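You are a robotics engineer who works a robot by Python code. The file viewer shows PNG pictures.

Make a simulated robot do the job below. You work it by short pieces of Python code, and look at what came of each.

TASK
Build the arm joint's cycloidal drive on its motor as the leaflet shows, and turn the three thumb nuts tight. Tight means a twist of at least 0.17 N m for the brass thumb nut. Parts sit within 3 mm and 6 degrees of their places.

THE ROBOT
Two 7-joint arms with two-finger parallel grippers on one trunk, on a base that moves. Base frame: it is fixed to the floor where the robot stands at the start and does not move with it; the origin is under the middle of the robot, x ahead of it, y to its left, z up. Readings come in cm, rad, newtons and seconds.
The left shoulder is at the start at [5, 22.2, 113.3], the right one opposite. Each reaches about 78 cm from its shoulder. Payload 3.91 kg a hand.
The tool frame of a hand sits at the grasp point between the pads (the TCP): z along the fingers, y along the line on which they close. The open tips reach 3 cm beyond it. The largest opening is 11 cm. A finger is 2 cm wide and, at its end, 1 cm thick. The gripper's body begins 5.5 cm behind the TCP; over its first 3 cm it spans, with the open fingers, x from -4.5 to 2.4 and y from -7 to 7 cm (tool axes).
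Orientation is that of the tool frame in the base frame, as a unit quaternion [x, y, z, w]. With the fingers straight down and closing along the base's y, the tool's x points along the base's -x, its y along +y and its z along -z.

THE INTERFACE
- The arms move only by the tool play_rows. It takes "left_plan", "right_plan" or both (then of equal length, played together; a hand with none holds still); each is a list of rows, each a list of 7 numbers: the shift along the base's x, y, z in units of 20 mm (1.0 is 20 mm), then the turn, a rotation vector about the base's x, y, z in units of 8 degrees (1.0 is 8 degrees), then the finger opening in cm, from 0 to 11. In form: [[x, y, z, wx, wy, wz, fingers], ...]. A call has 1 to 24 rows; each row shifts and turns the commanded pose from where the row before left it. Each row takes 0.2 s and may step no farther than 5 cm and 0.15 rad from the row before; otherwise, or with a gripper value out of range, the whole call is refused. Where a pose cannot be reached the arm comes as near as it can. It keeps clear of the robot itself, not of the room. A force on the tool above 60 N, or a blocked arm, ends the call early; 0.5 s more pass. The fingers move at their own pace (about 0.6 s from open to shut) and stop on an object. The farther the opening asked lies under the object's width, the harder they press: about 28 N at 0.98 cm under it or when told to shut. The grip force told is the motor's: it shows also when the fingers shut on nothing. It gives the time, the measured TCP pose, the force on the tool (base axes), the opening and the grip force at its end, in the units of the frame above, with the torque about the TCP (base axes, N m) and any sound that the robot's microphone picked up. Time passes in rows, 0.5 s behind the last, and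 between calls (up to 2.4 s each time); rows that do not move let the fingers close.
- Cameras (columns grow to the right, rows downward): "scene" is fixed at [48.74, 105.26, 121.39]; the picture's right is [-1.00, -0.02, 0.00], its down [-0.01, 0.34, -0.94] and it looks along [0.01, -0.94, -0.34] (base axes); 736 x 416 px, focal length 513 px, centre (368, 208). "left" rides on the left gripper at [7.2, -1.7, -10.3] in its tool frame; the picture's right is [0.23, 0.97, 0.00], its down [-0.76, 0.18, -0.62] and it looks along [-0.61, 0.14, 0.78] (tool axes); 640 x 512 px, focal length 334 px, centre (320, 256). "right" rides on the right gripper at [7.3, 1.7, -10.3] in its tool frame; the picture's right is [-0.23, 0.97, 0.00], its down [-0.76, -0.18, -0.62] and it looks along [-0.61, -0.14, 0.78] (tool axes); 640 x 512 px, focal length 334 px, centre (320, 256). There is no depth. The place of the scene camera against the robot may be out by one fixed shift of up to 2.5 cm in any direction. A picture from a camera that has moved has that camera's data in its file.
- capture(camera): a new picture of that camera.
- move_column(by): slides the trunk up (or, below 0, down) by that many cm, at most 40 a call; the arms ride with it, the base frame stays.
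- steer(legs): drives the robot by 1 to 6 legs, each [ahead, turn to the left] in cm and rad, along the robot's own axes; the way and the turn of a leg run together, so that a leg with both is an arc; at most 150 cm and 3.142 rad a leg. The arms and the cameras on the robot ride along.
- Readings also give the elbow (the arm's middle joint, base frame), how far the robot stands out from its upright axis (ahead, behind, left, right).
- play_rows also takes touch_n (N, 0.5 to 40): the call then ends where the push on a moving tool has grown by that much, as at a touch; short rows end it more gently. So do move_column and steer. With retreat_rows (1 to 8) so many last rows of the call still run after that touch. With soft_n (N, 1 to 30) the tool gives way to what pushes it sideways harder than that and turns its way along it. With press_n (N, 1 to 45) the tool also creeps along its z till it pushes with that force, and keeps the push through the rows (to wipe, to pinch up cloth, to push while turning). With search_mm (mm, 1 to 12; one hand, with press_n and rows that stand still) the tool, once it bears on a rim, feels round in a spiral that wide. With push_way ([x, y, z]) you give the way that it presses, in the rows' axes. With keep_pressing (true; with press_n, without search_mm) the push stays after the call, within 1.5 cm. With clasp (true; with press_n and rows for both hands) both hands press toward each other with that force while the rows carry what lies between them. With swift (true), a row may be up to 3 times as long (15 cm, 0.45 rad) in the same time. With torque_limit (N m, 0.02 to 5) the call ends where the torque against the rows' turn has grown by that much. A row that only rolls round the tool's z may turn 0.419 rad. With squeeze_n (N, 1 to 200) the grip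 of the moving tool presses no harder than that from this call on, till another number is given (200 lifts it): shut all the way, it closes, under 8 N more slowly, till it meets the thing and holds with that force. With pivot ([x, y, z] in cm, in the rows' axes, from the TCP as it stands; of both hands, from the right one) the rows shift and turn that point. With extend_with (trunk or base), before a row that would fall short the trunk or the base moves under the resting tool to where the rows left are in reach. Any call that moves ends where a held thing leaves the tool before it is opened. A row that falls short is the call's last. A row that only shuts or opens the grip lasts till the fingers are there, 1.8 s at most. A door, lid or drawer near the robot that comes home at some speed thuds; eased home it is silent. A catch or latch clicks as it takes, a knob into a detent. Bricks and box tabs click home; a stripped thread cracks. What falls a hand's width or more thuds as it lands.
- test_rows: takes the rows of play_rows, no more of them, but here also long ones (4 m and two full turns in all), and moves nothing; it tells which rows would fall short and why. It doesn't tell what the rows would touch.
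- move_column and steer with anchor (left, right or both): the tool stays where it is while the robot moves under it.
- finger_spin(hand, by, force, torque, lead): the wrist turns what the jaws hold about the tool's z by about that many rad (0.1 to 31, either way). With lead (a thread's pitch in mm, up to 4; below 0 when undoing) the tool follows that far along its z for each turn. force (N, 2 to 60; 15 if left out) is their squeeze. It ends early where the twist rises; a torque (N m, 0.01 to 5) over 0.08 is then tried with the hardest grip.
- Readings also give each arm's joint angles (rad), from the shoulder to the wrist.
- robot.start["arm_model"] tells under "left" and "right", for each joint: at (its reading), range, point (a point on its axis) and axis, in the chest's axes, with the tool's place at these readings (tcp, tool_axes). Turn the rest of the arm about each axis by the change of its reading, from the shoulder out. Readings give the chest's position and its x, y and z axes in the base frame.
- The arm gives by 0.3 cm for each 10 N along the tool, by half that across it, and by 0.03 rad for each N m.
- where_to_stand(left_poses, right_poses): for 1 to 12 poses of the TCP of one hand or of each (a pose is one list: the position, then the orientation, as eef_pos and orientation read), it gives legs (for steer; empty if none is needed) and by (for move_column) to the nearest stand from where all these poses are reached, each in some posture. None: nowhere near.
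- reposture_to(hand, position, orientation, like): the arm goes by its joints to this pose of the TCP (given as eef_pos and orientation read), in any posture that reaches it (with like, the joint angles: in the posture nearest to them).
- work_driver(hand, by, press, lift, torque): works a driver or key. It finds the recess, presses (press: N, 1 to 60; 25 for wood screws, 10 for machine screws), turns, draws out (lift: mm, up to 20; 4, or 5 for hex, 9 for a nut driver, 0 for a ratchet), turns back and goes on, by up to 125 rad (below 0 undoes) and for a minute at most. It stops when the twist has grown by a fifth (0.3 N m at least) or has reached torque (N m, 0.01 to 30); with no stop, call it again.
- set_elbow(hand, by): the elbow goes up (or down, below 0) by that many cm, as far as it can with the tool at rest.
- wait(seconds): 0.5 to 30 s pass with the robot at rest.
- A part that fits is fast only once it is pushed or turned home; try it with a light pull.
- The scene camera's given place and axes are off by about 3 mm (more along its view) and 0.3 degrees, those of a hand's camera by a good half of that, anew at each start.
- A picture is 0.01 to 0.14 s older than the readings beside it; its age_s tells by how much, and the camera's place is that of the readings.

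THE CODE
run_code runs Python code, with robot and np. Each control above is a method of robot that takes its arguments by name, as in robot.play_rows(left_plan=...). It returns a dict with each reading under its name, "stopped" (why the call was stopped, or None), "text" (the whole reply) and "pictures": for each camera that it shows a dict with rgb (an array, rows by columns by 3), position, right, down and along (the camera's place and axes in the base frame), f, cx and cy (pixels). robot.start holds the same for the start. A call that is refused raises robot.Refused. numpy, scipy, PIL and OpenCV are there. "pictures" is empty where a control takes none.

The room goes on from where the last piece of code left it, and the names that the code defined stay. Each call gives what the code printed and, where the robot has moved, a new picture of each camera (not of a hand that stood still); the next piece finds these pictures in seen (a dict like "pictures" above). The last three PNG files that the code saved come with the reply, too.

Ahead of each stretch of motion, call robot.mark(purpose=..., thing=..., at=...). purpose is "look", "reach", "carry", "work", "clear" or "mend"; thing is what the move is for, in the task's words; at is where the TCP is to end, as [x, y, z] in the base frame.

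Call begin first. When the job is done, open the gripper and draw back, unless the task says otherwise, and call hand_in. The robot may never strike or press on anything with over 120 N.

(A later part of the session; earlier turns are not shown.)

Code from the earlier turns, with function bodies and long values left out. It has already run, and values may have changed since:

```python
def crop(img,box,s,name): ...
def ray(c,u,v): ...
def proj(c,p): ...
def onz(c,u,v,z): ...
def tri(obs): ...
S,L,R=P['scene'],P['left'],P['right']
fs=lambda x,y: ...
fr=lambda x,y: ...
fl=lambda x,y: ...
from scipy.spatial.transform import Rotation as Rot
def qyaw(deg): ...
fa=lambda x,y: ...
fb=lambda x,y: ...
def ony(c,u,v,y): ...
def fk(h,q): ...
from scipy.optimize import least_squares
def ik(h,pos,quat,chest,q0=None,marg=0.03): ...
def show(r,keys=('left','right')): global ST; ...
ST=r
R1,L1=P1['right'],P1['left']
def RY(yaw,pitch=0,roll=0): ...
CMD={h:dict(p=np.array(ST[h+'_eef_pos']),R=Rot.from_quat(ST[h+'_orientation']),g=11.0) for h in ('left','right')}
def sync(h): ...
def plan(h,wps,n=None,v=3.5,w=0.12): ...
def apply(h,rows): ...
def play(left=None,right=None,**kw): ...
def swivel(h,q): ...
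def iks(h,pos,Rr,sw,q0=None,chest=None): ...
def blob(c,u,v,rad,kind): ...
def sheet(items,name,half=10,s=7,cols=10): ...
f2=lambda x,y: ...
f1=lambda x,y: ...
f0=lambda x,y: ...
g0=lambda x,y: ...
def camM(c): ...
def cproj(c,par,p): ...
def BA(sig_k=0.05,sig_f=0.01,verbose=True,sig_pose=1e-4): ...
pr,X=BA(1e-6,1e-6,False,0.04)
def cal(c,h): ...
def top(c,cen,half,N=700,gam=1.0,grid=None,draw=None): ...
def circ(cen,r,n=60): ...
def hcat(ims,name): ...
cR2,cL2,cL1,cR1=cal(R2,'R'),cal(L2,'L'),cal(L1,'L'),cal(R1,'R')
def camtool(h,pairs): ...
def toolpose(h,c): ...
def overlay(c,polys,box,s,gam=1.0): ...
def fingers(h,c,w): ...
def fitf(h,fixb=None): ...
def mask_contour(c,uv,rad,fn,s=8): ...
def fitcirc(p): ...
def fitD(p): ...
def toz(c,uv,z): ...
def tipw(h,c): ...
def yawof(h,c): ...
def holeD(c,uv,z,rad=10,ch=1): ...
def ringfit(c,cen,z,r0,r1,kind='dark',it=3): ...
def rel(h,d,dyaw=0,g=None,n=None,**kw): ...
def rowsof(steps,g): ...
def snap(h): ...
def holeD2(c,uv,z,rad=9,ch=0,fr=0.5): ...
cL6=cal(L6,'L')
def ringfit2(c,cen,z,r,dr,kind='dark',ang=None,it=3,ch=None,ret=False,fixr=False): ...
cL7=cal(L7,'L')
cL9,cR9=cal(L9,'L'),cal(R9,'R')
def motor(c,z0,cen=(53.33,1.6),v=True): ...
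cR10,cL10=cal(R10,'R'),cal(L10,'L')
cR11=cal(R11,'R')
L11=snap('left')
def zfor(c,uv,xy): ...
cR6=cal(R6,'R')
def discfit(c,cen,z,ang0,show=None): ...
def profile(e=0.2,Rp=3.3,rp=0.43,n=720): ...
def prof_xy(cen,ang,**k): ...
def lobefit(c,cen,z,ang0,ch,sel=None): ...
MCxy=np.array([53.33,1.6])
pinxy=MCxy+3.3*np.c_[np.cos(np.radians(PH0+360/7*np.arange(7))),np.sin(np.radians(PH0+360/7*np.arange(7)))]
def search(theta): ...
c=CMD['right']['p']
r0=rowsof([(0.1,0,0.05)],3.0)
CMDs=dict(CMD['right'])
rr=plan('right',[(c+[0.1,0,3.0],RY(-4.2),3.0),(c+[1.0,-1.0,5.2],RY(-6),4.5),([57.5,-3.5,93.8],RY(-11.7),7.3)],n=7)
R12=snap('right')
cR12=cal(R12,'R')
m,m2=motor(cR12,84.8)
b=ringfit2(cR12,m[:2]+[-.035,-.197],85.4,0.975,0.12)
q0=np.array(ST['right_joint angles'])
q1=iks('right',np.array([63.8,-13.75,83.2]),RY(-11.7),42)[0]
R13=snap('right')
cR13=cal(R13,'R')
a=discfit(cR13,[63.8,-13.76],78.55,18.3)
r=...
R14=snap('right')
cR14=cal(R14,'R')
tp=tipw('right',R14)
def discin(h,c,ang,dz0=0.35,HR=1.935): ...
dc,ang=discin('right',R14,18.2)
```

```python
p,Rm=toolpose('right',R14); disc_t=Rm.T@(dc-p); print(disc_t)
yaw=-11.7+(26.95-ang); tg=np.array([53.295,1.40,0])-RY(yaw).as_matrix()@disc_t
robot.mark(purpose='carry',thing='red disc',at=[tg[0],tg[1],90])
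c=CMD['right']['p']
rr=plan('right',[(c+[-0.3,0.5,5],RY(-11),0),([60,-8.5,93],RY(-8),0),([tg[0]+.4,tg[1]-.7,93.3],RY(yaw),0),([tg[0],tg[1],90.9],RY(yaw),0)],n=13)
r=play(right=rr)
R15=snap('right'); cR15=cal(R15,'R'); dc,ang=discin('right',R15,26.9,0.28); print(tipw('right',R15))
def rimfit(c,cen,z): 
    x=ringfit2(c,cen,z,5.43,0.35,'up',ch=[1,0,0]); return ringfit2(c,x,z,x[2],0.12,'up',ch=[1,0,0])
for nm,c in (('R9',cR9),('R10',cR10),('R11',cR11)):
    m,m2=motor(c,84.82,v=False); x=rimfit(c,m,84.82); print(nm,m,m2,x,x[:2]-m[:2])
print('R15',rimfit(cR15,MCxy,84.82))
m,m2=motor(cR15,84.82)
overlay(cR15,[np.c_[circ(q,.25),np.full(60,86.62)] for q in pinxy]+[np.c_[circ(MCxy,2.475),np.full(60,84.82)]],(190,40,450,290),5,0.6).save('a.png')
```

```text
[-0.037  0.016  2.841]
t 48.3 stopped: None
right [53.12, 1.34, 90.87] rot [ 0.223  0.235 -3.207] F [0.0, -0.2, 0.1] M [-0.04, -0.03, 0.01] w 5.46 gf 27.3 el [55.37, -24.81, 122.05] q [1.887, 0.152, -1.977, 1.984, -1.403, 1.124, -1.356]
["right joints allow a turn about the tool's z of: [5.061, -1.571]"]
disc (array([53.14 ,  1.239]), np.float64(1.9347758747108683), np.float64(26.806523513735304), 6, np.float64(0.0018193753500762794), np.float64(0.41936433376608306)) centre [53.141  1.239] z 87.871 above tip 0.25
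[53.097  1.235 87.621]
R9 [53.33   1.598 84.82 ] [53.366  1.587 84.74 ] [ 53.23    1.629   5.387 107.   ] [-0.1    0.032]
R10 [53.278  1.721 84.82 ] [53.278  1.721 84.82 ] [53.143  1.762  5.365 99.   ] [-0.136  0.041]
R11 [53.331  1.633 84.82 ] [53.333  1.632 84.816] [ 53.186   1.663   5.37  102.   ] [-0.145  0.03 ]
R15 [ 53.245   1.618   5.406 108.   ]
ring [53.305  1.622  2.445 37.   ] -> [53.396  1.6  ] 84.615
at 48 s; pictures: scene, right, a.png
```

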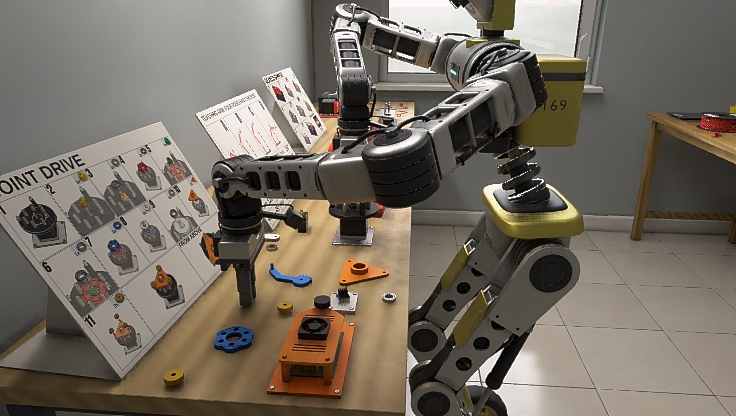

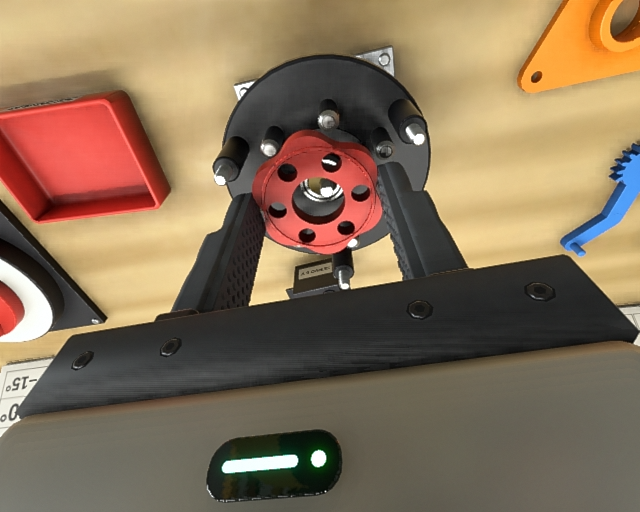

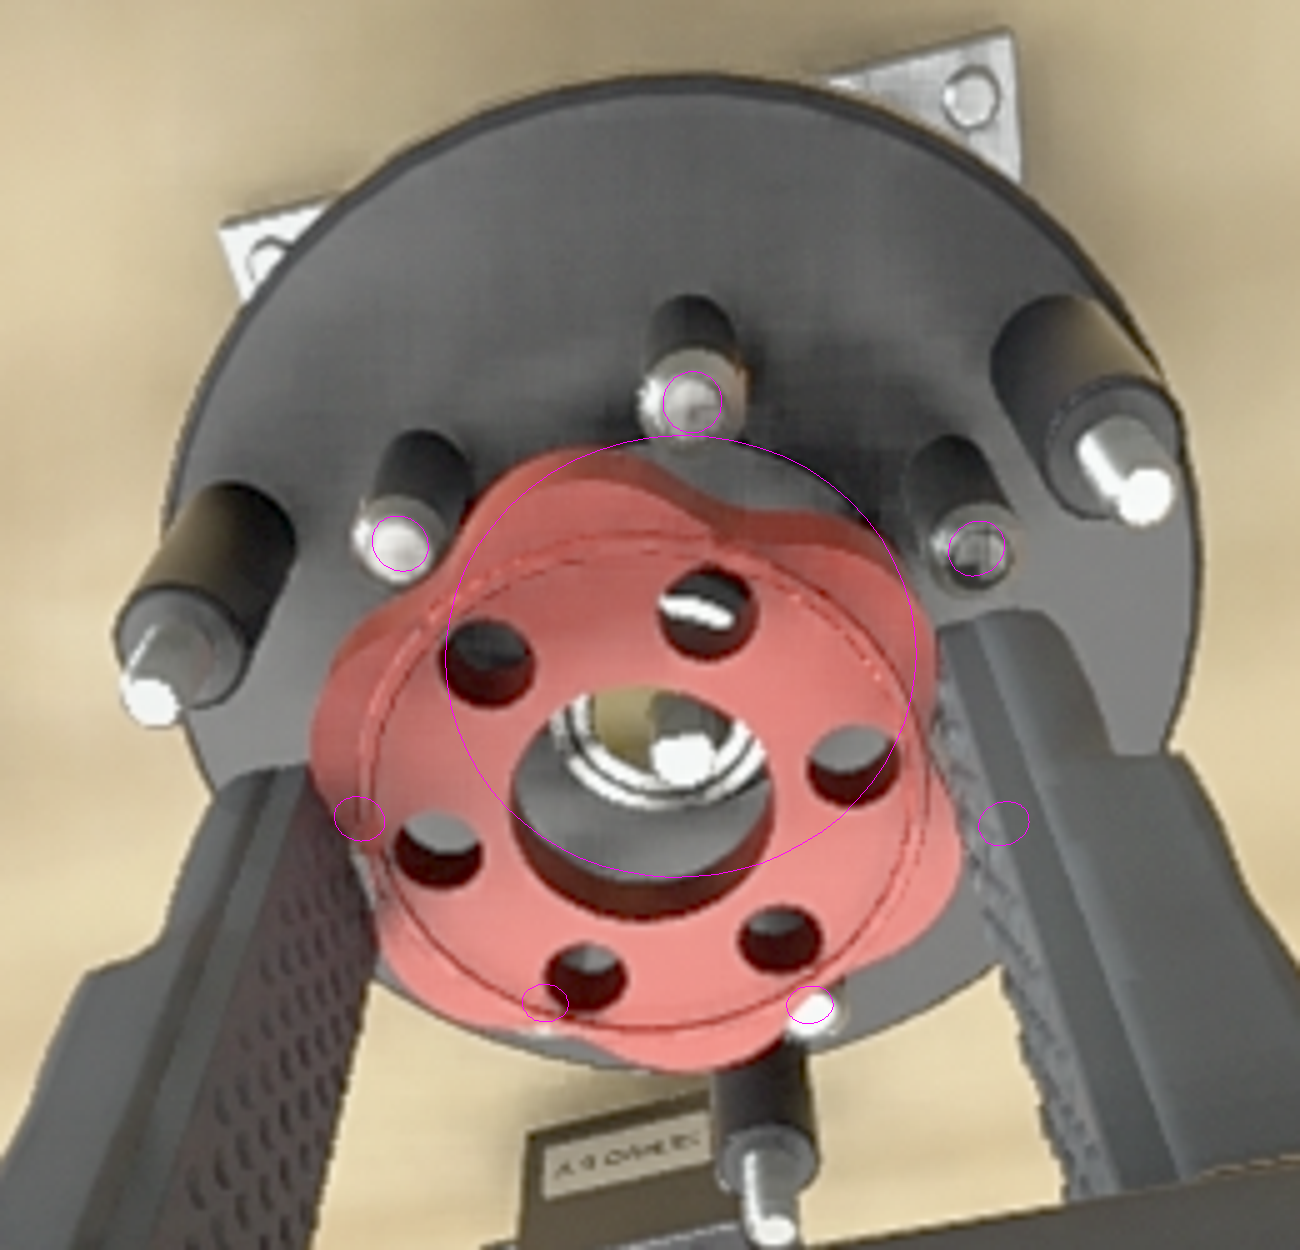

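```python
r=play(right=rowsof([(0.1,0.1,-0.1,0.1),(0.06,0.055,-0.15),(0,0,-0.15)]+[(0,0,-0.1)]*8,0),touch_n=3)
R16=snap('right'); cR16=cal(R16,'R'); dc,ang=discin('right',R16,26.9,0.26); print(tipw('right',R16))
x=rimfit(cR16,MCxy,84.82); print('rim',x); mc=x[:2]+[.12,-.035]
overlay(cR16,[np.c_[circ(q-MCxy+mc,.25),np.full(60,86.62)] for q in pinxy],(190,40,450,290),5,0.6).save('a.png')
```

```text
t 50.9 stopped: stopped in row 11 (right hand): the force on the tool changed by as much as was asked; the commanded pose now lies on the row's line, as far along as the tool got
right [53.42, 1.43, 90.06] rot [ 0.223  0.235 -3.093] F [0.3, 0.5, 0.6] M [-0.01, -0.01, -0.04] w 5.46 gf 28.1 el [55.71, -24.65, 121.49] q [1.869, 0.143, -1.99, 1.967, -1.421, 1.117, -1.36]
["right joints allow a turn about the tool's z of: [4.887, -1.571]", "stopped in row 11 (right hand): the force on the tool changed by as much as was asked; the commanded pose now lies on the row's line, as far along as the tool got"]
disc (array([53.364,  1.454]), np.float64(1.9351754091305504), np.float64(26.804014414899008), 6, np.float64(0.0020289892969096064), np.float64(0.4202284184711507)) centre [53.363  1.454] z 86.988 above tip 0.261
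[53.326  1.447 86.728]
rim [ 53.2     1.663   5.371 103.   ]
at 51 s; pictures: scene, right, a.png
```

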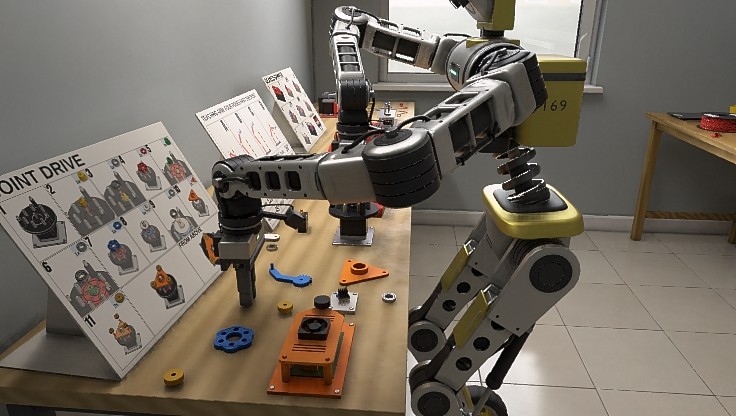

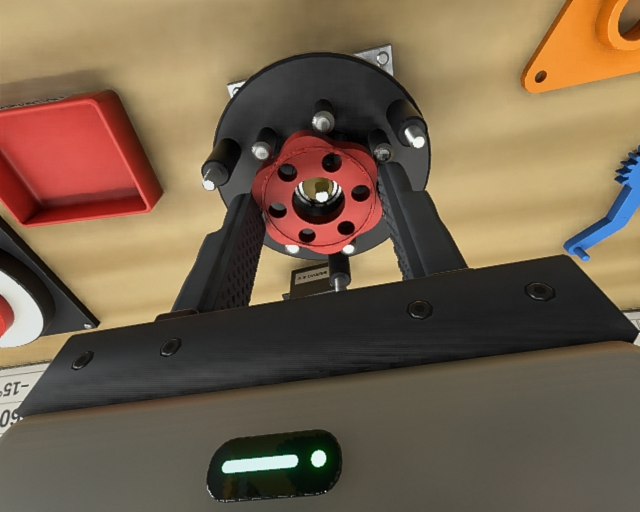

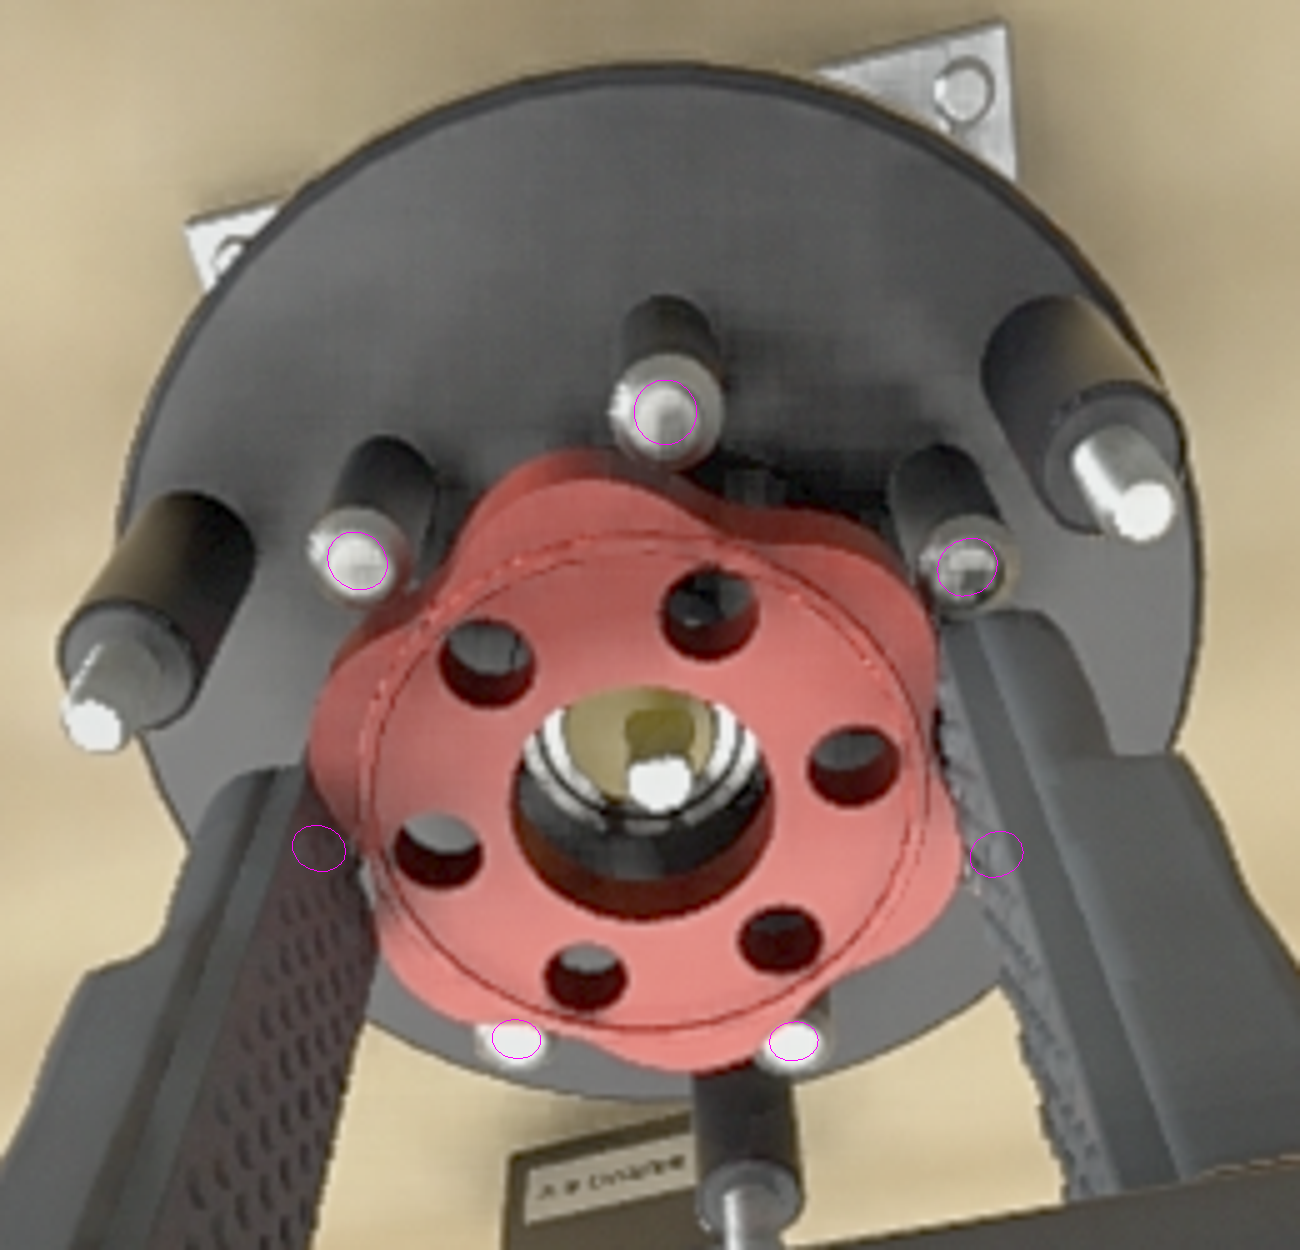

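```python
r=play(right=rowsof([(-0.06,-0.015,0.02),(0,0,0)],0)+rowsof([(0,0,0)],6.2))
R17=snap('right'); cR17=cal(R17,'R'); x=rimfit(cR17,MCxy,84.82); mc=x[:2]+[.12,-.035]; print('motor',mc)
dc,ang=discin('right',R17,26.9,-1.1); print(dc[:2]-mc)
overlay(cR17,[np.c_[prof_xy(dc,ang-30,rp=.46),np.full(720,dc[2])]],(190,40,450,290),5,0.6).save('a.png')
```

```text
t 51.7 stopped: None
right [53.41, 1.42, 90.07] rot [ 0.223  0.235 -3.093] F [-0.5, -0.3, 0.9] M [0.01, 0.01, -0.02] w 6.14 gf 0.0 el [55.71, -24.65, 121.49] q [1.869, 0.143, -1.99, 1.969, -1.421, 1.115, -1.36]
["right joints allow a turn about the tool's z of: [4.887, -1.571]"]
motor [53.319  1.624]
disc (array([53.31 ,  1.437]), np.float64(1.9353472810419334), np.float64(26.8485142679453), 6, np.float64(0.002007481034467291), np.float64(0.41735902687873616)) centre [53.309  1.437] z 85.511 above tip -1.216
[-0.01  -0.187]
at 52 s; pictures: scene, right, a.png
```

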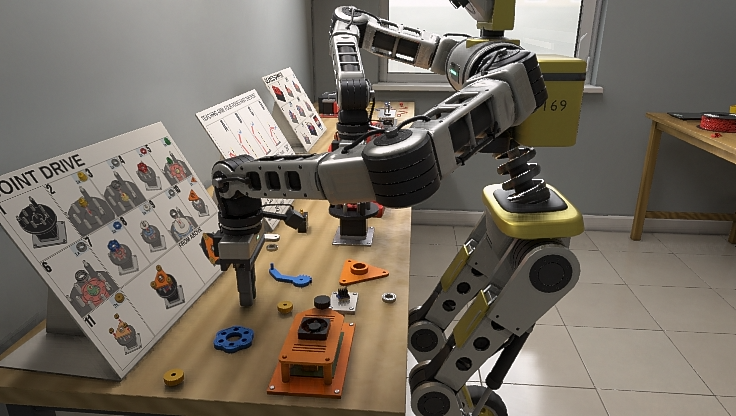

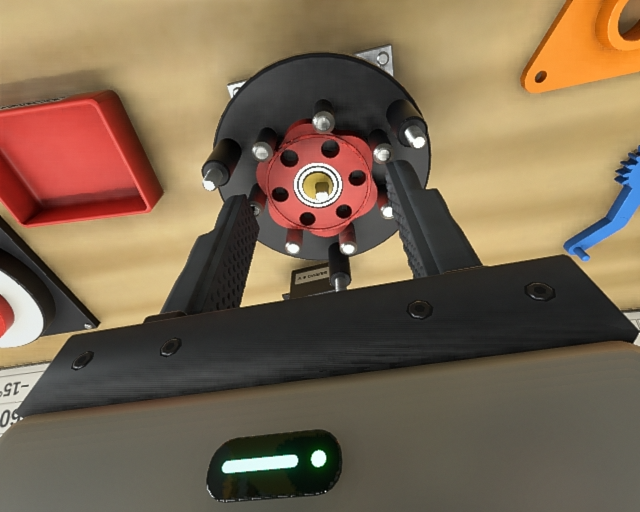

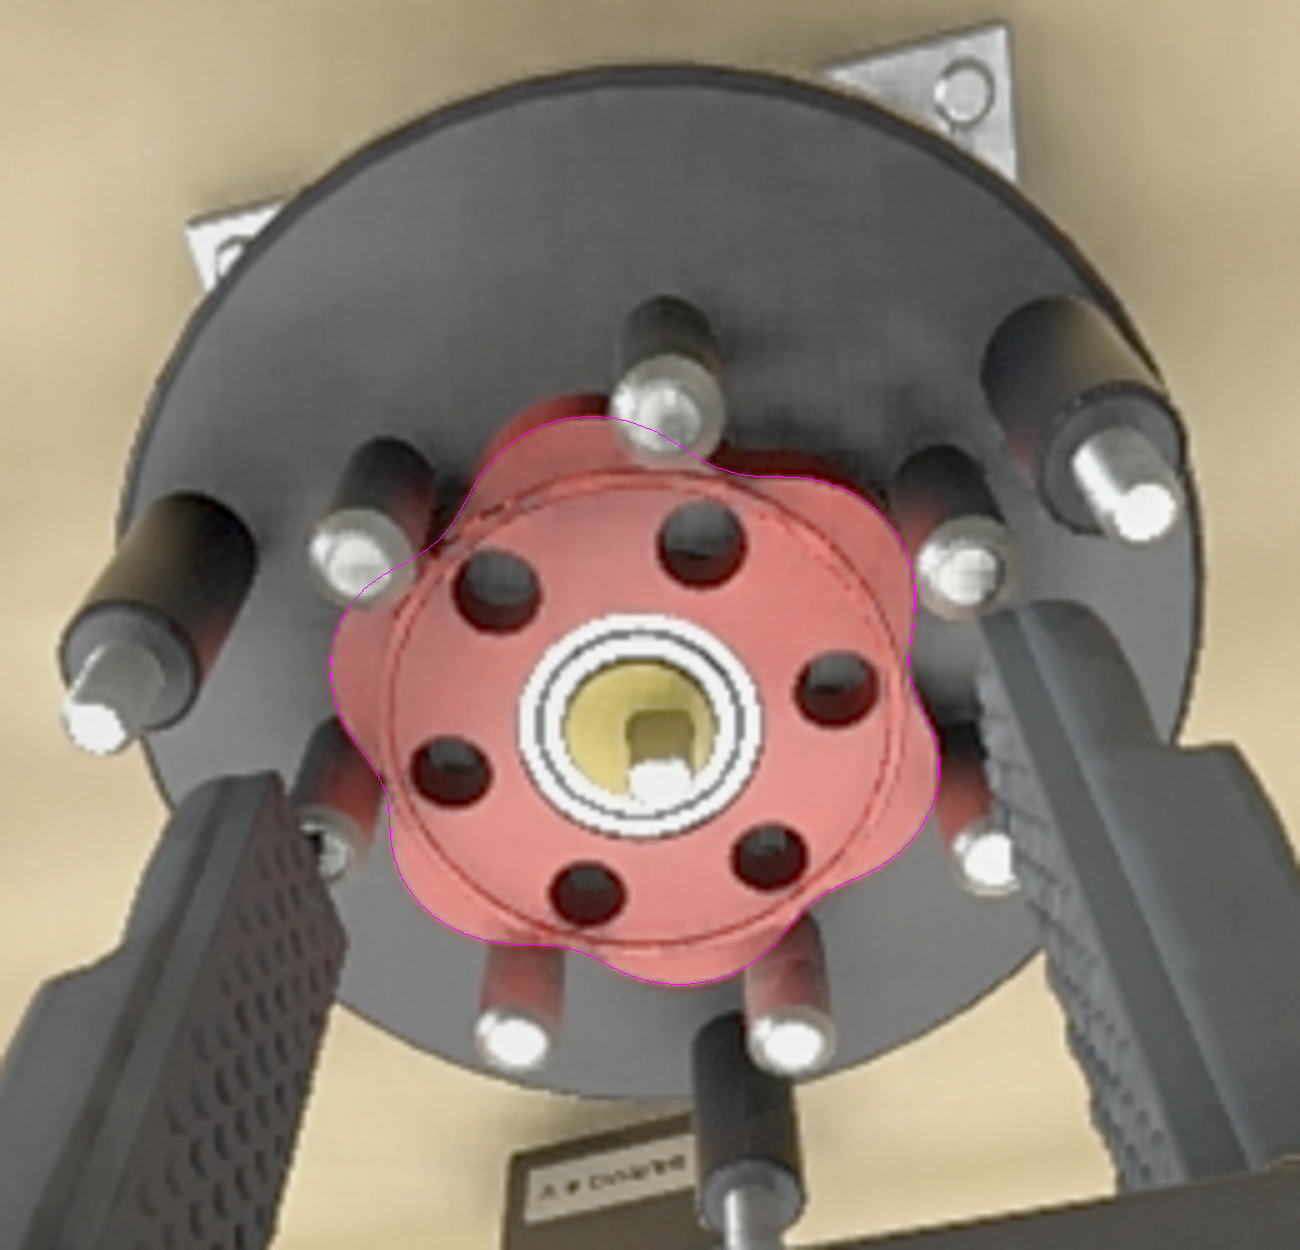

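```python
cR0=cal(R,'R')
# correct the scene camera by a shift, from points known from the hand cameras
known=[(X['covA'],fs(1056,505)[1:]),(X['covB'],fs(897,455)[1:]),(X['covC'],fs(873,543)[1:]),(X['lever'],fs(681,538)[1:]),([63.3,32.87,78.9],fs(608,652)[1:]),([63.83,-13.76,78.55],fs(742,220)[1:]),([70.2,30.1,78.75],fs(438,620)[1:]),([69.59,41.36,78.7],fs(378,795)[1:]),([53.33,1.6,86.65],(353.5,195.5))]
known=known[:-1]
def mkS(x): 
    M=camM(S)@Rot.from_rotvec(x[3:]).as_matrix(); return dict(S,position=S['position']+x[:3],right=M[:,0],down=M[:,1],along=M[:,2])
s=least_squares(lambda x:np.r_[np.concatenate([proj(mkS(x),p)-uv for p,uv in known])/0.5,x[:3]/1.5,x[3:]/0.005],np.zeros(6)); print(s.x,s.fun[:16]*.5); cS=mkS(s.x)
wb=tri([(cS,382.7,135.2),(cR0,36.3,268.3)]); sb=tri([(cR6,116,215),(cR1,45.5,164.5),(cS,346.3,155.5)]); print('wrist',wb,'shoulder',sb)
n=np.cross(wb[0]-sb[0],[0,0,1]); n/=np.linalg.norm(n); o,d=ray(cS,358.2,106.6); eb=o+d*((sb[0]-o)@n)/(d@n); print('elbow',eb,n)
hub=tri([(cR0,126.3,205),(cR1,10,36),(cS,390.5,177)]); print('hub top',hub,'dist to plane',(hub[0]-sb[0])@n)
hcat([overlay(R,[],(100,165,170,235),9),overlay(R1,[],(0,0,70,70),9)],'a.png')
```

```text
[-0.127  0.823  1.545 -0.001 -0.    -0.002] [-0.553  0.133  0.471 -0.339  0.462 -0.63  -0.075 -0.254  0.208  0.991 -0.219  0.399  0.12  -0.112 -0.398 -0.182]
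wrist (array([ 46.618, -40.561,  91.521]), [array([0.4, 0.4]), array([0. , 1.3])]) shoulder (array([ 56.84 , -32.115,  87.702]), [array([-1.8,  0.7]), array([ 1.3, -0.2]), array([ 0.1, -0. ])])
elbow [ 53.594 -34.797 100.722] [-0.637  0.771  0.   ]
hub top (array([ 44.57 , -30.634,  81.995]), [array([-0.5,  0.6]), array([ 0.5, -0.6]), array([0. , 0.1])]) dist to plane 8.957083959383619
at 52 s; pictures: a.png
```

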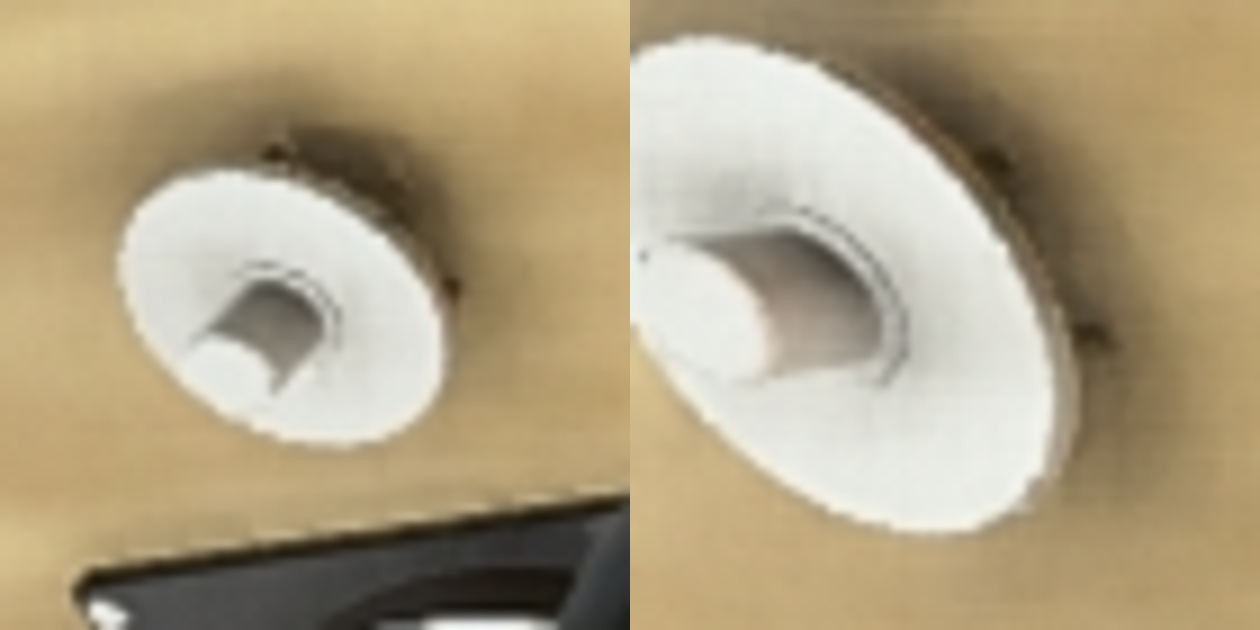

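```python
print([np.degrees(np.arctan2(*(onz(cR1,*uv,77.95)-hub[0])[1::-1])) for uv in [(39.5,17.5),(51,36.7)]],[np.degrees(np.arctan2(*(onz(cR0,*uv,77.95)-hub[0])[1::-1])) for uv in [(130,181.5),(149.7,196.3)]])
def discat(cc,cen,z,ang,HR=1.935):
    cen=np.array(cen[:2],float)
    for i in range(2):
        a=discfit(cc,cen,z,ang); k=HR/a[1]; o=cc['position']; z=o[2]-(o[2]-z)*k; cen=o[:2]+(a[0]-o[:2])*k; ang=a[2]
    return np.r_[cen,z],ang,a[3:]
cL11=cal(L11,'L'); print(discat(cL9,[69.59,41.36],78.65,34.5),discat(cL10,[69.8,41.6],78.65,34.5),discat(cL11,[69.8,41.6],78.65,34.5),tipw('left',L11))
zb=discat(cL11,[69.8,41.6],78.65,34.5)[0][2]; zg=zb+0.1
gh=onz(cL11,260+332/6-.5,150+365/6-.5,zg); x=ringfit2(cL11,gh,zg,0.32,0.12,'up',ch=[0,1,0],ang=[(-130,100)]); print(gh,x)
gc=ringfit2(cL11,gh[:2]+[.06,.19],zg,0.72,0.15,'up',ch=[1,0,0],ang=[(-50,50)],fixr=True); print(gc)
hcat([top(cL11,gh,1.2,grid=.2,gam=.5,draw=[circ(x,x[2]),circ(gc,.72)]),top(cL10,gh,1.2,grid=.2,gam=.7)],'a.png')
```

```text
[np.float64(125.42129677920482), np.float64(60.20059174159483)] [np.float64(-178.3099129303109), np.float64(55.773339079794376)]
(array([69.531, 41.259, 78.774]), np.float64(34.54356102524431), (6, np.float64(0.005539554973283951), np.float64(0.4148452210948645))) (array([69.664, 41.267, 78.974]), np.float64(34.51228085103686), (6, np.float64(0.004530028407706356), np.float64(0.4172446662071292))) (array([69.682, 41.298, 78.95 ]), np.float64(34.59620124424526), (6, np.float64(0.0040134582754403035), np.float64(0.41787408327773634))) [70.202 30.079 78.442]
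[70.289 29.867 79.05 ] [70.34  29.86   0.291 68.   ]
[70.328 30.072  0.72  37.   ]
at 52 s; pictures: a.png
```

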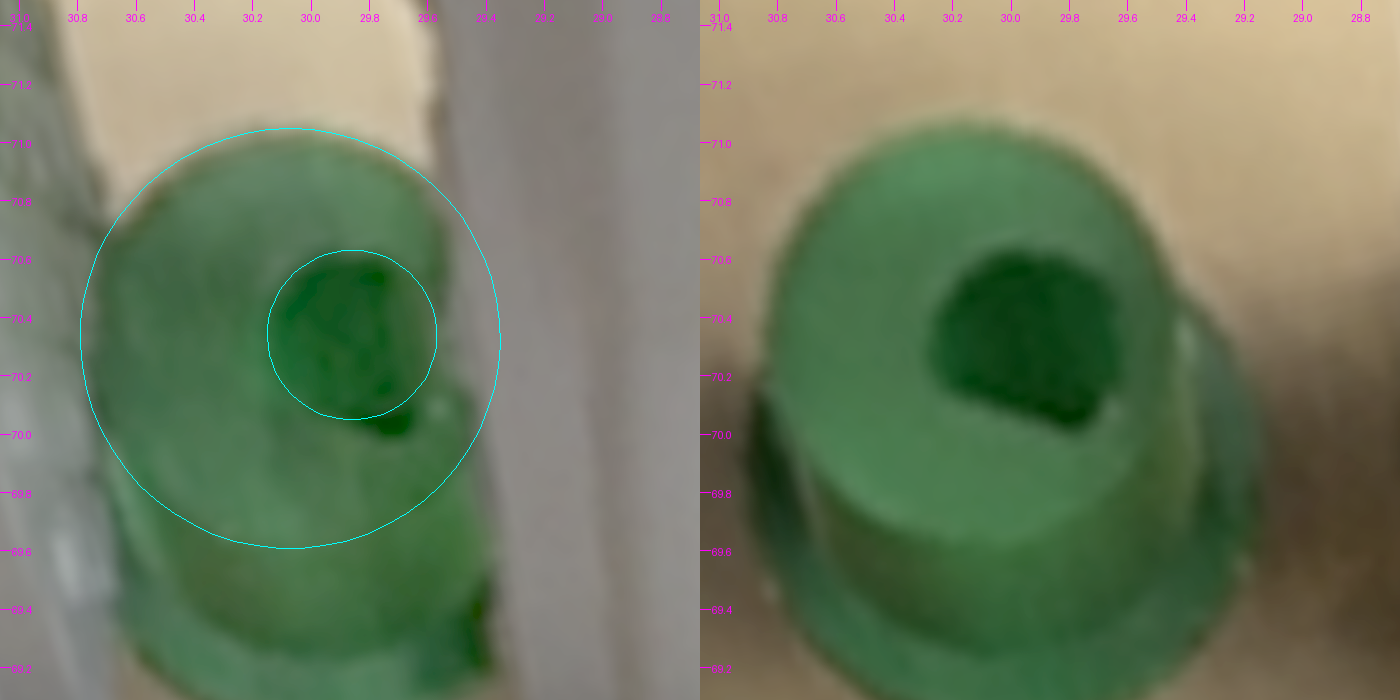

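```python
p,Rm=toolpose('left',L11); hole_t=Rm.T@(np.array([70.29,29.87,79.05])-p); print(hole_t)
yawP=0+(169.5-162.0); tg=np.array([53.33,1.6,0])-RY(yawP).as_matrix()@hole_t-np.array([0.05,-0.1,0])
c=CMD['right']['p']
rr=plan('right',[(c+[0,-0.4,3],RY(-4),6.2),([50.5,-8,94.5],RY(-18),4.5),([45,-24,92.5],RY(-45),3.4),([44.4,-30.4,86.2],RY(-50),3.2)],n=16)
c=CMD['left']['p']
lr=plan('left',[(c+[-.2,-.3,4],RY(0),0),([66,24,92],RY(2),0),([tg[0]+1,tg[1]+2.5,93.5],RY(yawP),0),([tg[0],tg[1],92],RY(yawP),0),([tg[0],tg[1],90.5],RY(yawP),0)],n=16)
print(robot.test_rows(left_plan=lr,right_plan=rr)['text'])
```

```text
[-0.106 -0.3    2.354]
right hand would fall short: row 9, 10, 11, 12, 13, 14 (row 9: joint 4 at its end (1 is at the shoulder); short by 2.0 cm and 0.052 rad; the last pose is in reach with the trunk moved by 5.0 cm; with extend_with the robot looks for a place from which the rows are in reach)
at 52 s; pictures: scene
```

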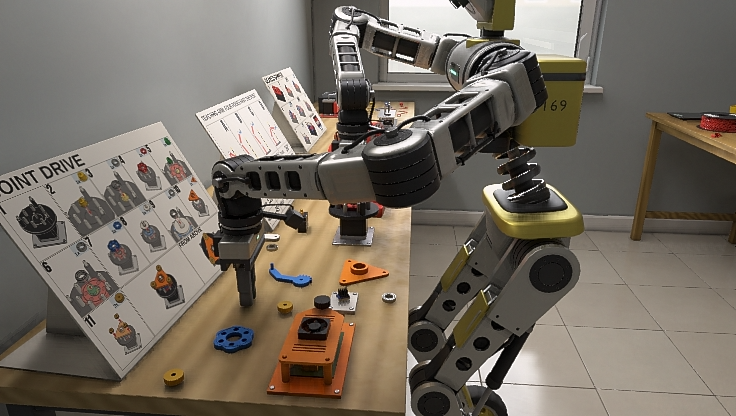

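```python
robot.mark(purpose='carry',thing='green cam (the right hand reaches for the hub)',at=[tg[0],tg[1],90.5])
r=robot.move_column(by=6); show(r); print(r['chest position'])
for h in CMD: CMD[h]['p']=CMD[h]['p']+[0,0,6.0]
print(CMD['left']['p'],CMD['right']['p'])
rr=plan('right',[([51.5,-9,95.5],RY(-18),4.5),([47,-23,91.5],RY(-45),3.4),([44.4,-30.4,86.2],RY(-50),3.2)],n=14)
lr=plan('left',[([66,23,91.5],RY(2),0),([tg[0]+1,tg[1]+2.5,93.3],RY(yawP),0),([tg[0],tg[1],92],RY(yawP),0),([tg[0],tg[1],90.5],RY(yawP),0)],n=14)
t=robot.test_rows(left_plan=lr,right_plan=rr)['text']; print(t)
if t.startswith('every'): r=play(left=lr,right=rr)
```

```text
t 53.0 stopped: None
left [70.15, 30.19, 87.35] rot [-0.344 -0.114  0.23 ] F [0.1, 0.6, 0.2] M [-0.01, -0.02, -0.02] w 1.33 gf 28.7 el [45.53, 44.11, 111.4] q [1.162, 0.901, -1.395, 1.491, 1.335, -1.401, 0.59]
right [53.34, 1.41, 95.87] rot [ 0.223  0.235 -3.093] F [0.6, -0.1, -0.1] M [-0.01, 0.02, 0.01] w 6.14 gf 0.1 el [55.48, -24.79, 126.94] q [1.871, 0.143, -1.986, 1.969, -1.415, 1.119, -1.361]
[21.99, 0.02, 119.16]
[70.15 30.46 87.12] [53.36   1.415 96.08 ]
every row is in reach
t 56.3 stopped: None
left [53.08, 1.74, 90.54] rot [-0.343  0.023  7.681] F [0.0, 0.2, 0.0] M [0.0, 0.01, 0.01] w 1.33 gf 28.0 el [53.4, 30.63, 107.5] q [1.155, 0.353, -1.501, 2.023, 1.183, -1.662, 1.77]
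right [44.37, -30.48, 85.94] rot [ -0.319  -0.401 -49.797] F [0.3, -0.3, 0.5] M [-0.01, -0.01, 0.0] w 3.24 gf 0.1 el [30.23, -51.83, 117.84] q [1.669, 1.517, -2.36, 2.443, -2.135, 1.15, -1.223]
["left joints allow a turn about the tool's z of: [4.887, -1.396]", "right joints allow a turn about the tool's z of: [4.189, -1.745]"]
at 56 s; pictures: scene, right, left
```

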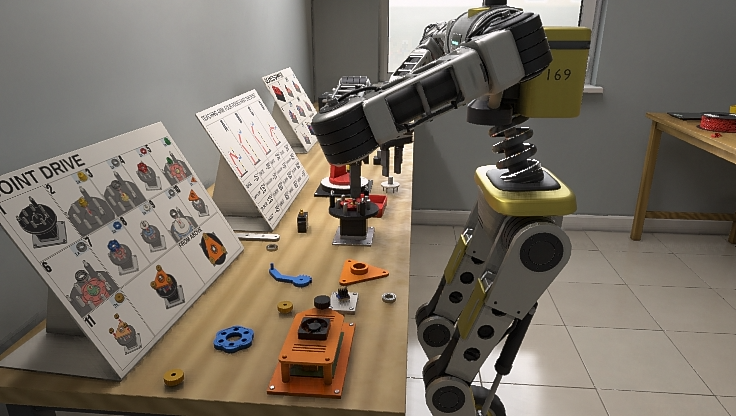

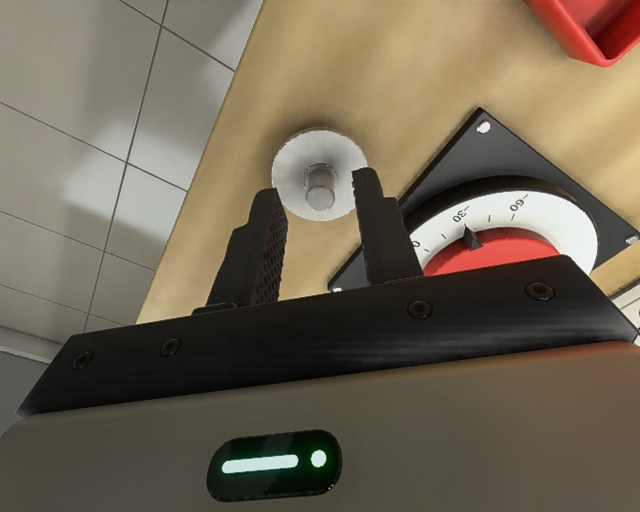

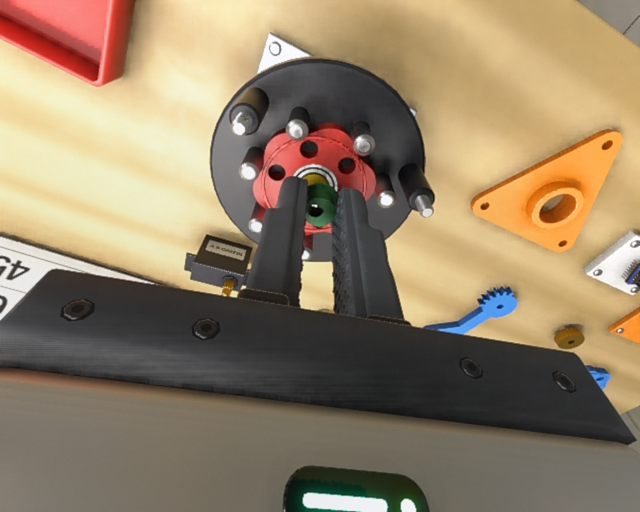

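```python
L18,R18=seen['left'],seen['right']; cL18,cR18=cal(L18,'L'),cal(R18,'R')
def rimpts(c,cen=MCxy,z=84.85):
    x=rimfit(c,cen,z); x,pts=ringfit2(c,x,z,x[2],0.14,'up',ch=[1,0,0],ret=True,it=1)
    return pts[abs(np.hypot(*(pts[:,:2]-x[:2]).T)-x[2])<0.08]
def rimres(c,pts,m,Rr,t1,t2):
    o=c['position']; d=pts-o; f=lambda z:np.hypot(*((o+d*((z-o[2])/d[:,2])[:,None])[:,:2]-m[:2]).T)
    return np.minimum(f(m[2]-t1),f(m[2]-t2))-Rr
CS=[(cR9,84.82),(cR10,84.82),(cR11,84.82),(cL6,85.05),(cL7,85.05),(cR2,84.9)]
D=[(c,rimpts(c),motor(c,z,v=False)[1]) for c,z in CS]
s=least_squares(lambda x:np.concatenate([rimres(c,p,m,*x) for c,p,m in D]),[5.3,0.05,0.6],loss='cauchy',f_scale=.02); RIM=s.x; print(RIM,s.fun.std())
def motor2(c):
    p=rimpts(c); s=least_squares(lambda m:rimres(c,p,m,*RIM),[*MCxy,84.9],loss='cauchy',f_scale=.015); return s.x
for c,p,m in D: print(m,motor2(c),motor2(c)-m)
for c in (cR17,): m=motor2(c); d=discat(c,MCxy+[0,-.18],85.5,26.9); print('R17',m,d,d[0]-m)
m=motor2(cL18); print('L18',m); 
try: d=discat(cL18,m[:2]+[-.01,-.19],m[2]+.7,26.9); print(d,d[0]-m)
except Exception as e: print(e)
p,Rm=toolpose('left',L18); hw=p+Rm@hole_t; print('bore',hw,'need',m[:2]-hw[:2],yawof('left',L18))
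hcat([top(cL18,hw,1.2,grid=.2,gam=.6,draw=[circ(hw,.32)]),overlay(cL18,[np.c_[circ(q-MCxy+m[:2],.25),np.full(60,m[2]+1.8)] for q in pinxy],(230,100,410,270),4,0.6)],'a.png')
overlay(R18,[],(260,110,390,235),9,0.7).save('b.png')
```

```text
[5.468 0.247 0.374] 0.026900080759011485
[53.366  1.587 84.74 ] [53.344  1.598 84.821] [-0.021  0.01   0.081]
[53.278  1.721 84.82 ] [53.283  1.719 84.789] [ 0.005 -0.002 -0.031]
[53.333  1.632 84.816] [53.33   1.62  84.815] [-0.003 -0.012 -0.   ]
[53.327  1.575 85.076] [53.332  1.586 85.04 ] [ 0.005  0.011 -0.036]
[53.526  1.585 85.049] [53.523  1.592 85.054] [-0.003  0.008  0.005]
[53.307  1.63  84.902] [53.302  1.625 84.906] [-0.006 -0.005  0.004]
R17 [53.333  1.624 84.78 ] (array([53.31 ,  1.437, 85.509]), np.float64(26.83201933217559), (6, np.float64(0.0020978639807563843), np.float64(0.4177372597841524))) [-0.024 -0.187  0.729]
L18 [53.379  1.575 85.212]
(array([53.291,  1.367, 86.155]), np.float64(26.358422613357412), (4, np.float64(0.018455128377602152), np.float64(0.40507014354310605))) [-0.088 -0.208  0.943]
bore [53.205  1.472 88.359] need [0.173 0.103] [-0.485 -0.114  7.604]
at 56 s; pictures: a.png, b.png
```

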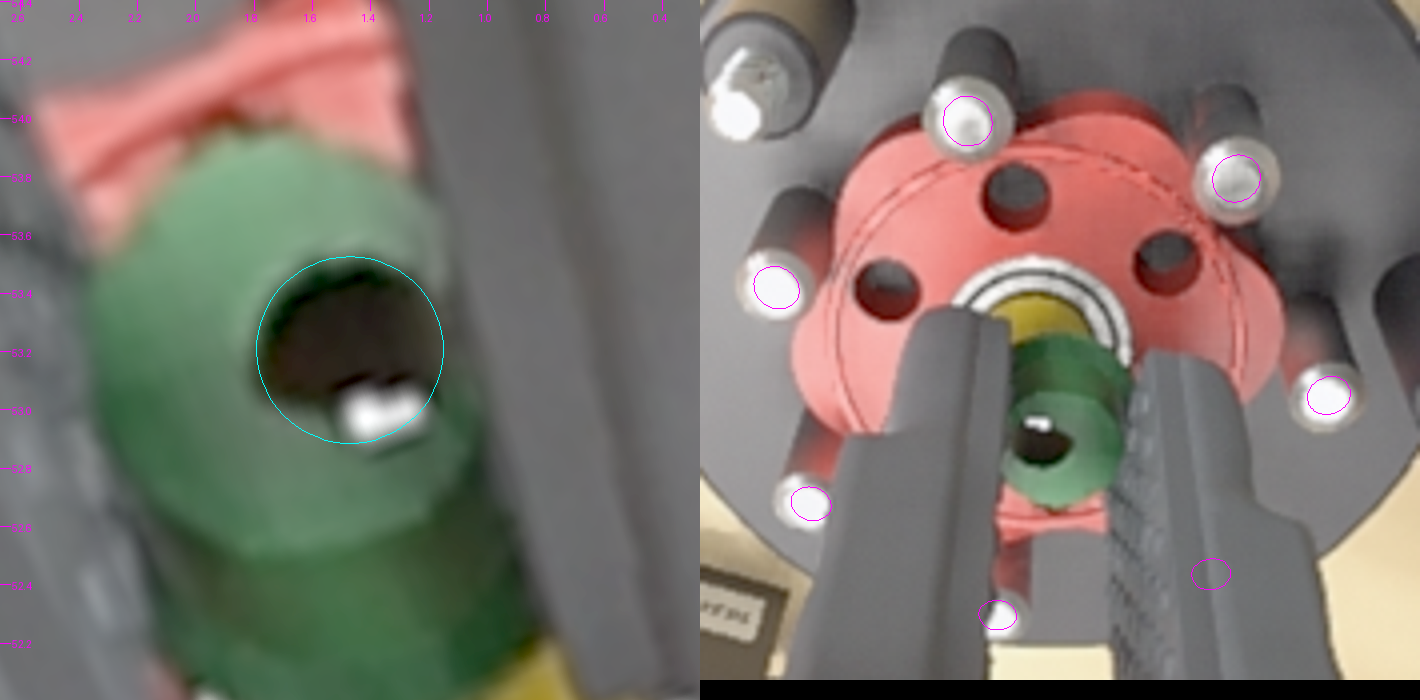

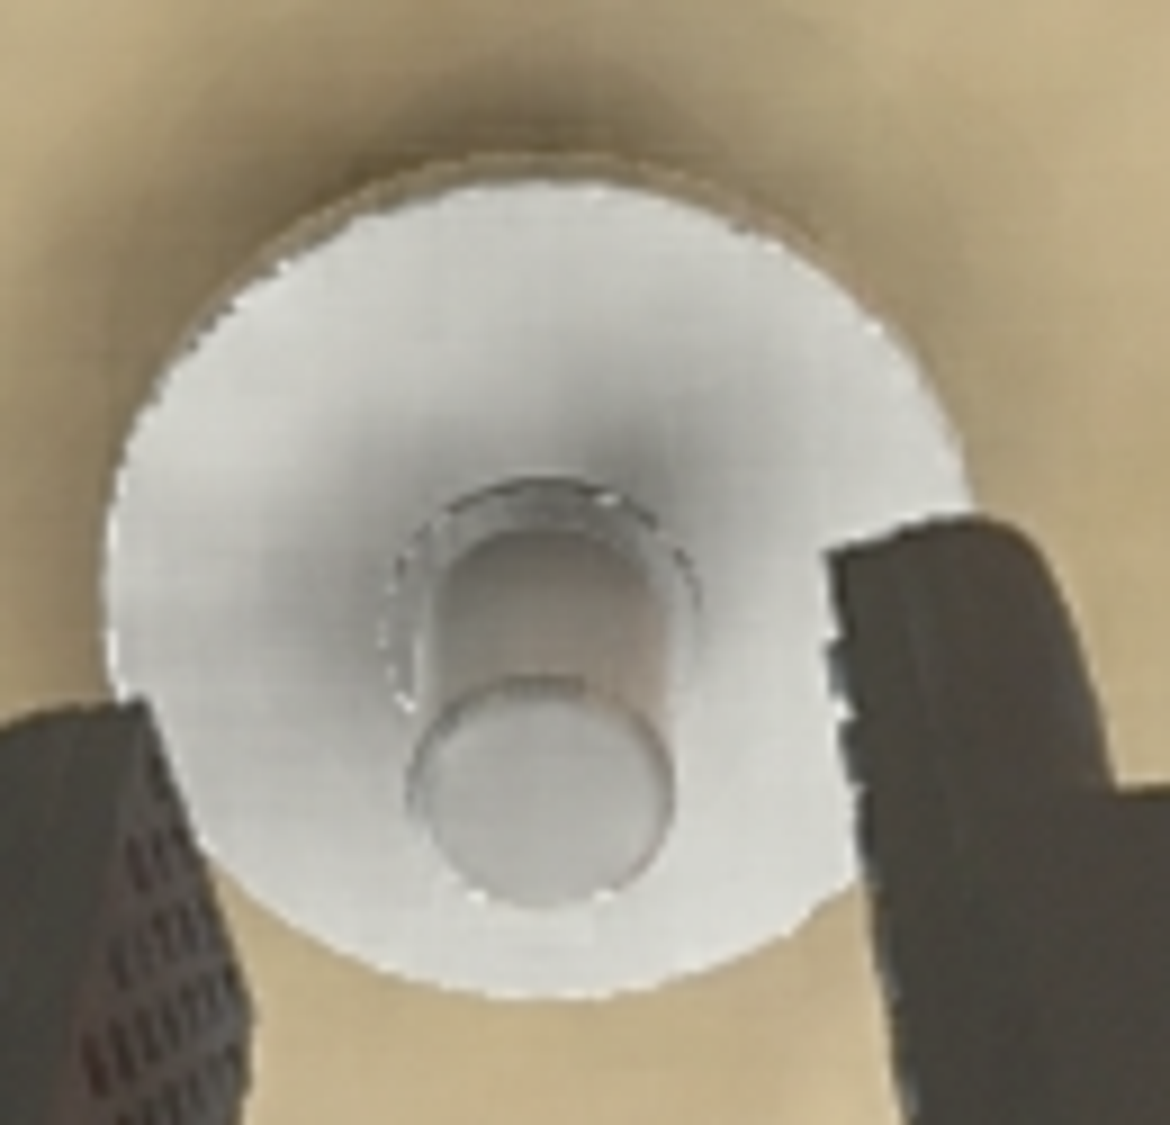

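```python
r=play(left=rowsof([(0.12,0.07,-0.15),(0.05,0.03,-0.15)],0))
L19=snap('left'); cL19=cal(L19,'L'); m=motor2(cL19); p,Rm=toolpose('left',L19); hw=p+Rm@hole_t; print('motor',m,'bore',hw,'need',m[:2]-hw[:2],'gap',hw[2]-.8-m[2]-1.82)
top(cL19,hw,1.2,grid=.2,gam=.6,draw=[circ(hw,.32)]).save('a.png')
```

```text
t 57.2 stopped: None
left [53.44, 1.76, 90.28] rot [-0.343  0.023  7.567] F [-0.4, 0.2, 0.7] M [0.01, 0.01, 0.0] w 1.33 gf 27.9 el [53.12, 30.77, 107.37] q [1.152, 0.356, -1.504, 2.014, 1.178, -1.655, 1.758]
["left joints allow a turn about the tool's z of: [4.887, -1.396]"]
motor [53.522  1.529 85.033] bore [53.622  1.519 87.912] need [-0.1    0.011] gap 0.2584558534478918
at 57 s; pictures: scene, a.png
```

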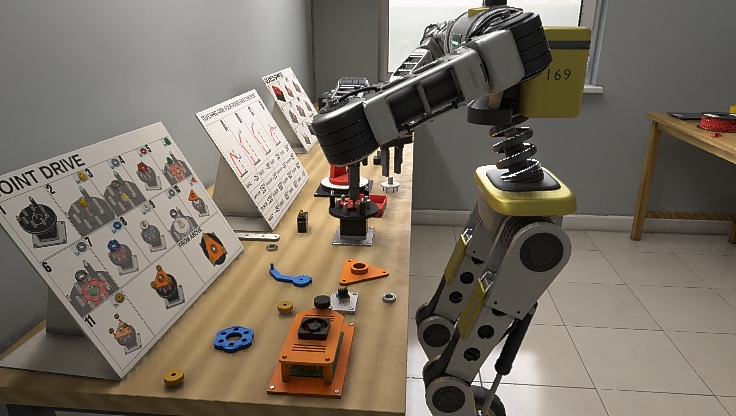

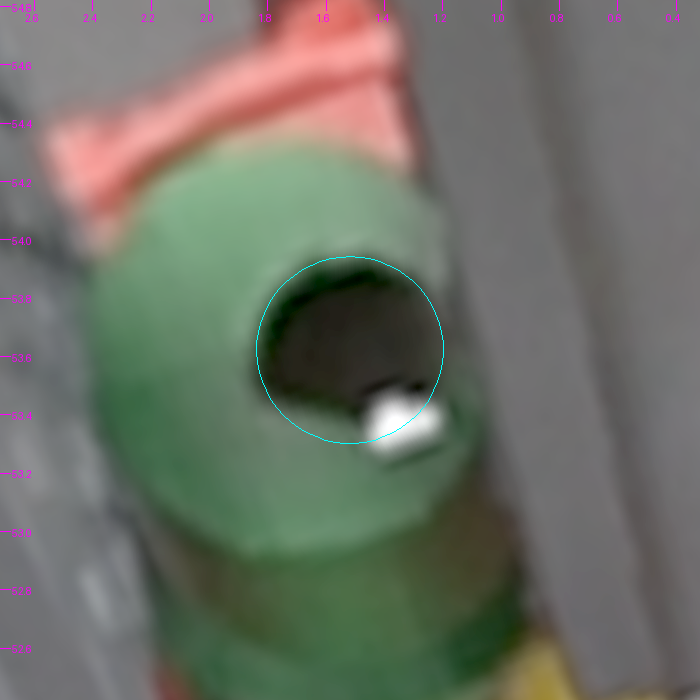

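```python
r=play(left=rowsof([(-0.08,0.01,-0.03),(0,0,-0.1)]+[(0,0,-0.12)]*13,0),touch_n=5)
L20=snap('left'); cL20=cal(L20,'L'); m=motor2(cL20); p,Rm=toolpose('left',L20); hw=p+Rm@hole_t; print('motor',m,'bore',hw,'need',m[:2]-hw[:2],'top above plate',hw[2]-m[2])
overlay(L20,[],(260,140,380,260),8,0.6).save('a.png')
```

```text
t 58.7 stopped: stopped in row 5 (left hand): the force on the tool changed by as much as was asked; the commanded pose now lies on the row's line, as far along as the tool got
left [53.2, 1.74, 90.04] rot [-0.343  0.023  7.567] F [-0.2, 1.4, 1.4] M [-0.02, -0.04, 0.0] w 1.33 gf 28.4 el [53.32, 30.7, 107.36] q [1.148, 0.356, -1.508, 2.018, 1.173, -1.655, 1.763]
["left joints allow a turn about the tool's z of: [4.887, -1.396]", "stopped in row 5 (left hand): the force on the tool changed by as much as was asked; the commanded pose now lies on the row's line, as far along as the tool got"]
motor [53.434  1.505 85.056] bore [53.362  1.478 87.762] need [0.073 0.027] top above plate 2.706239612523248
at 59 s; pictures: scene, a.png
```

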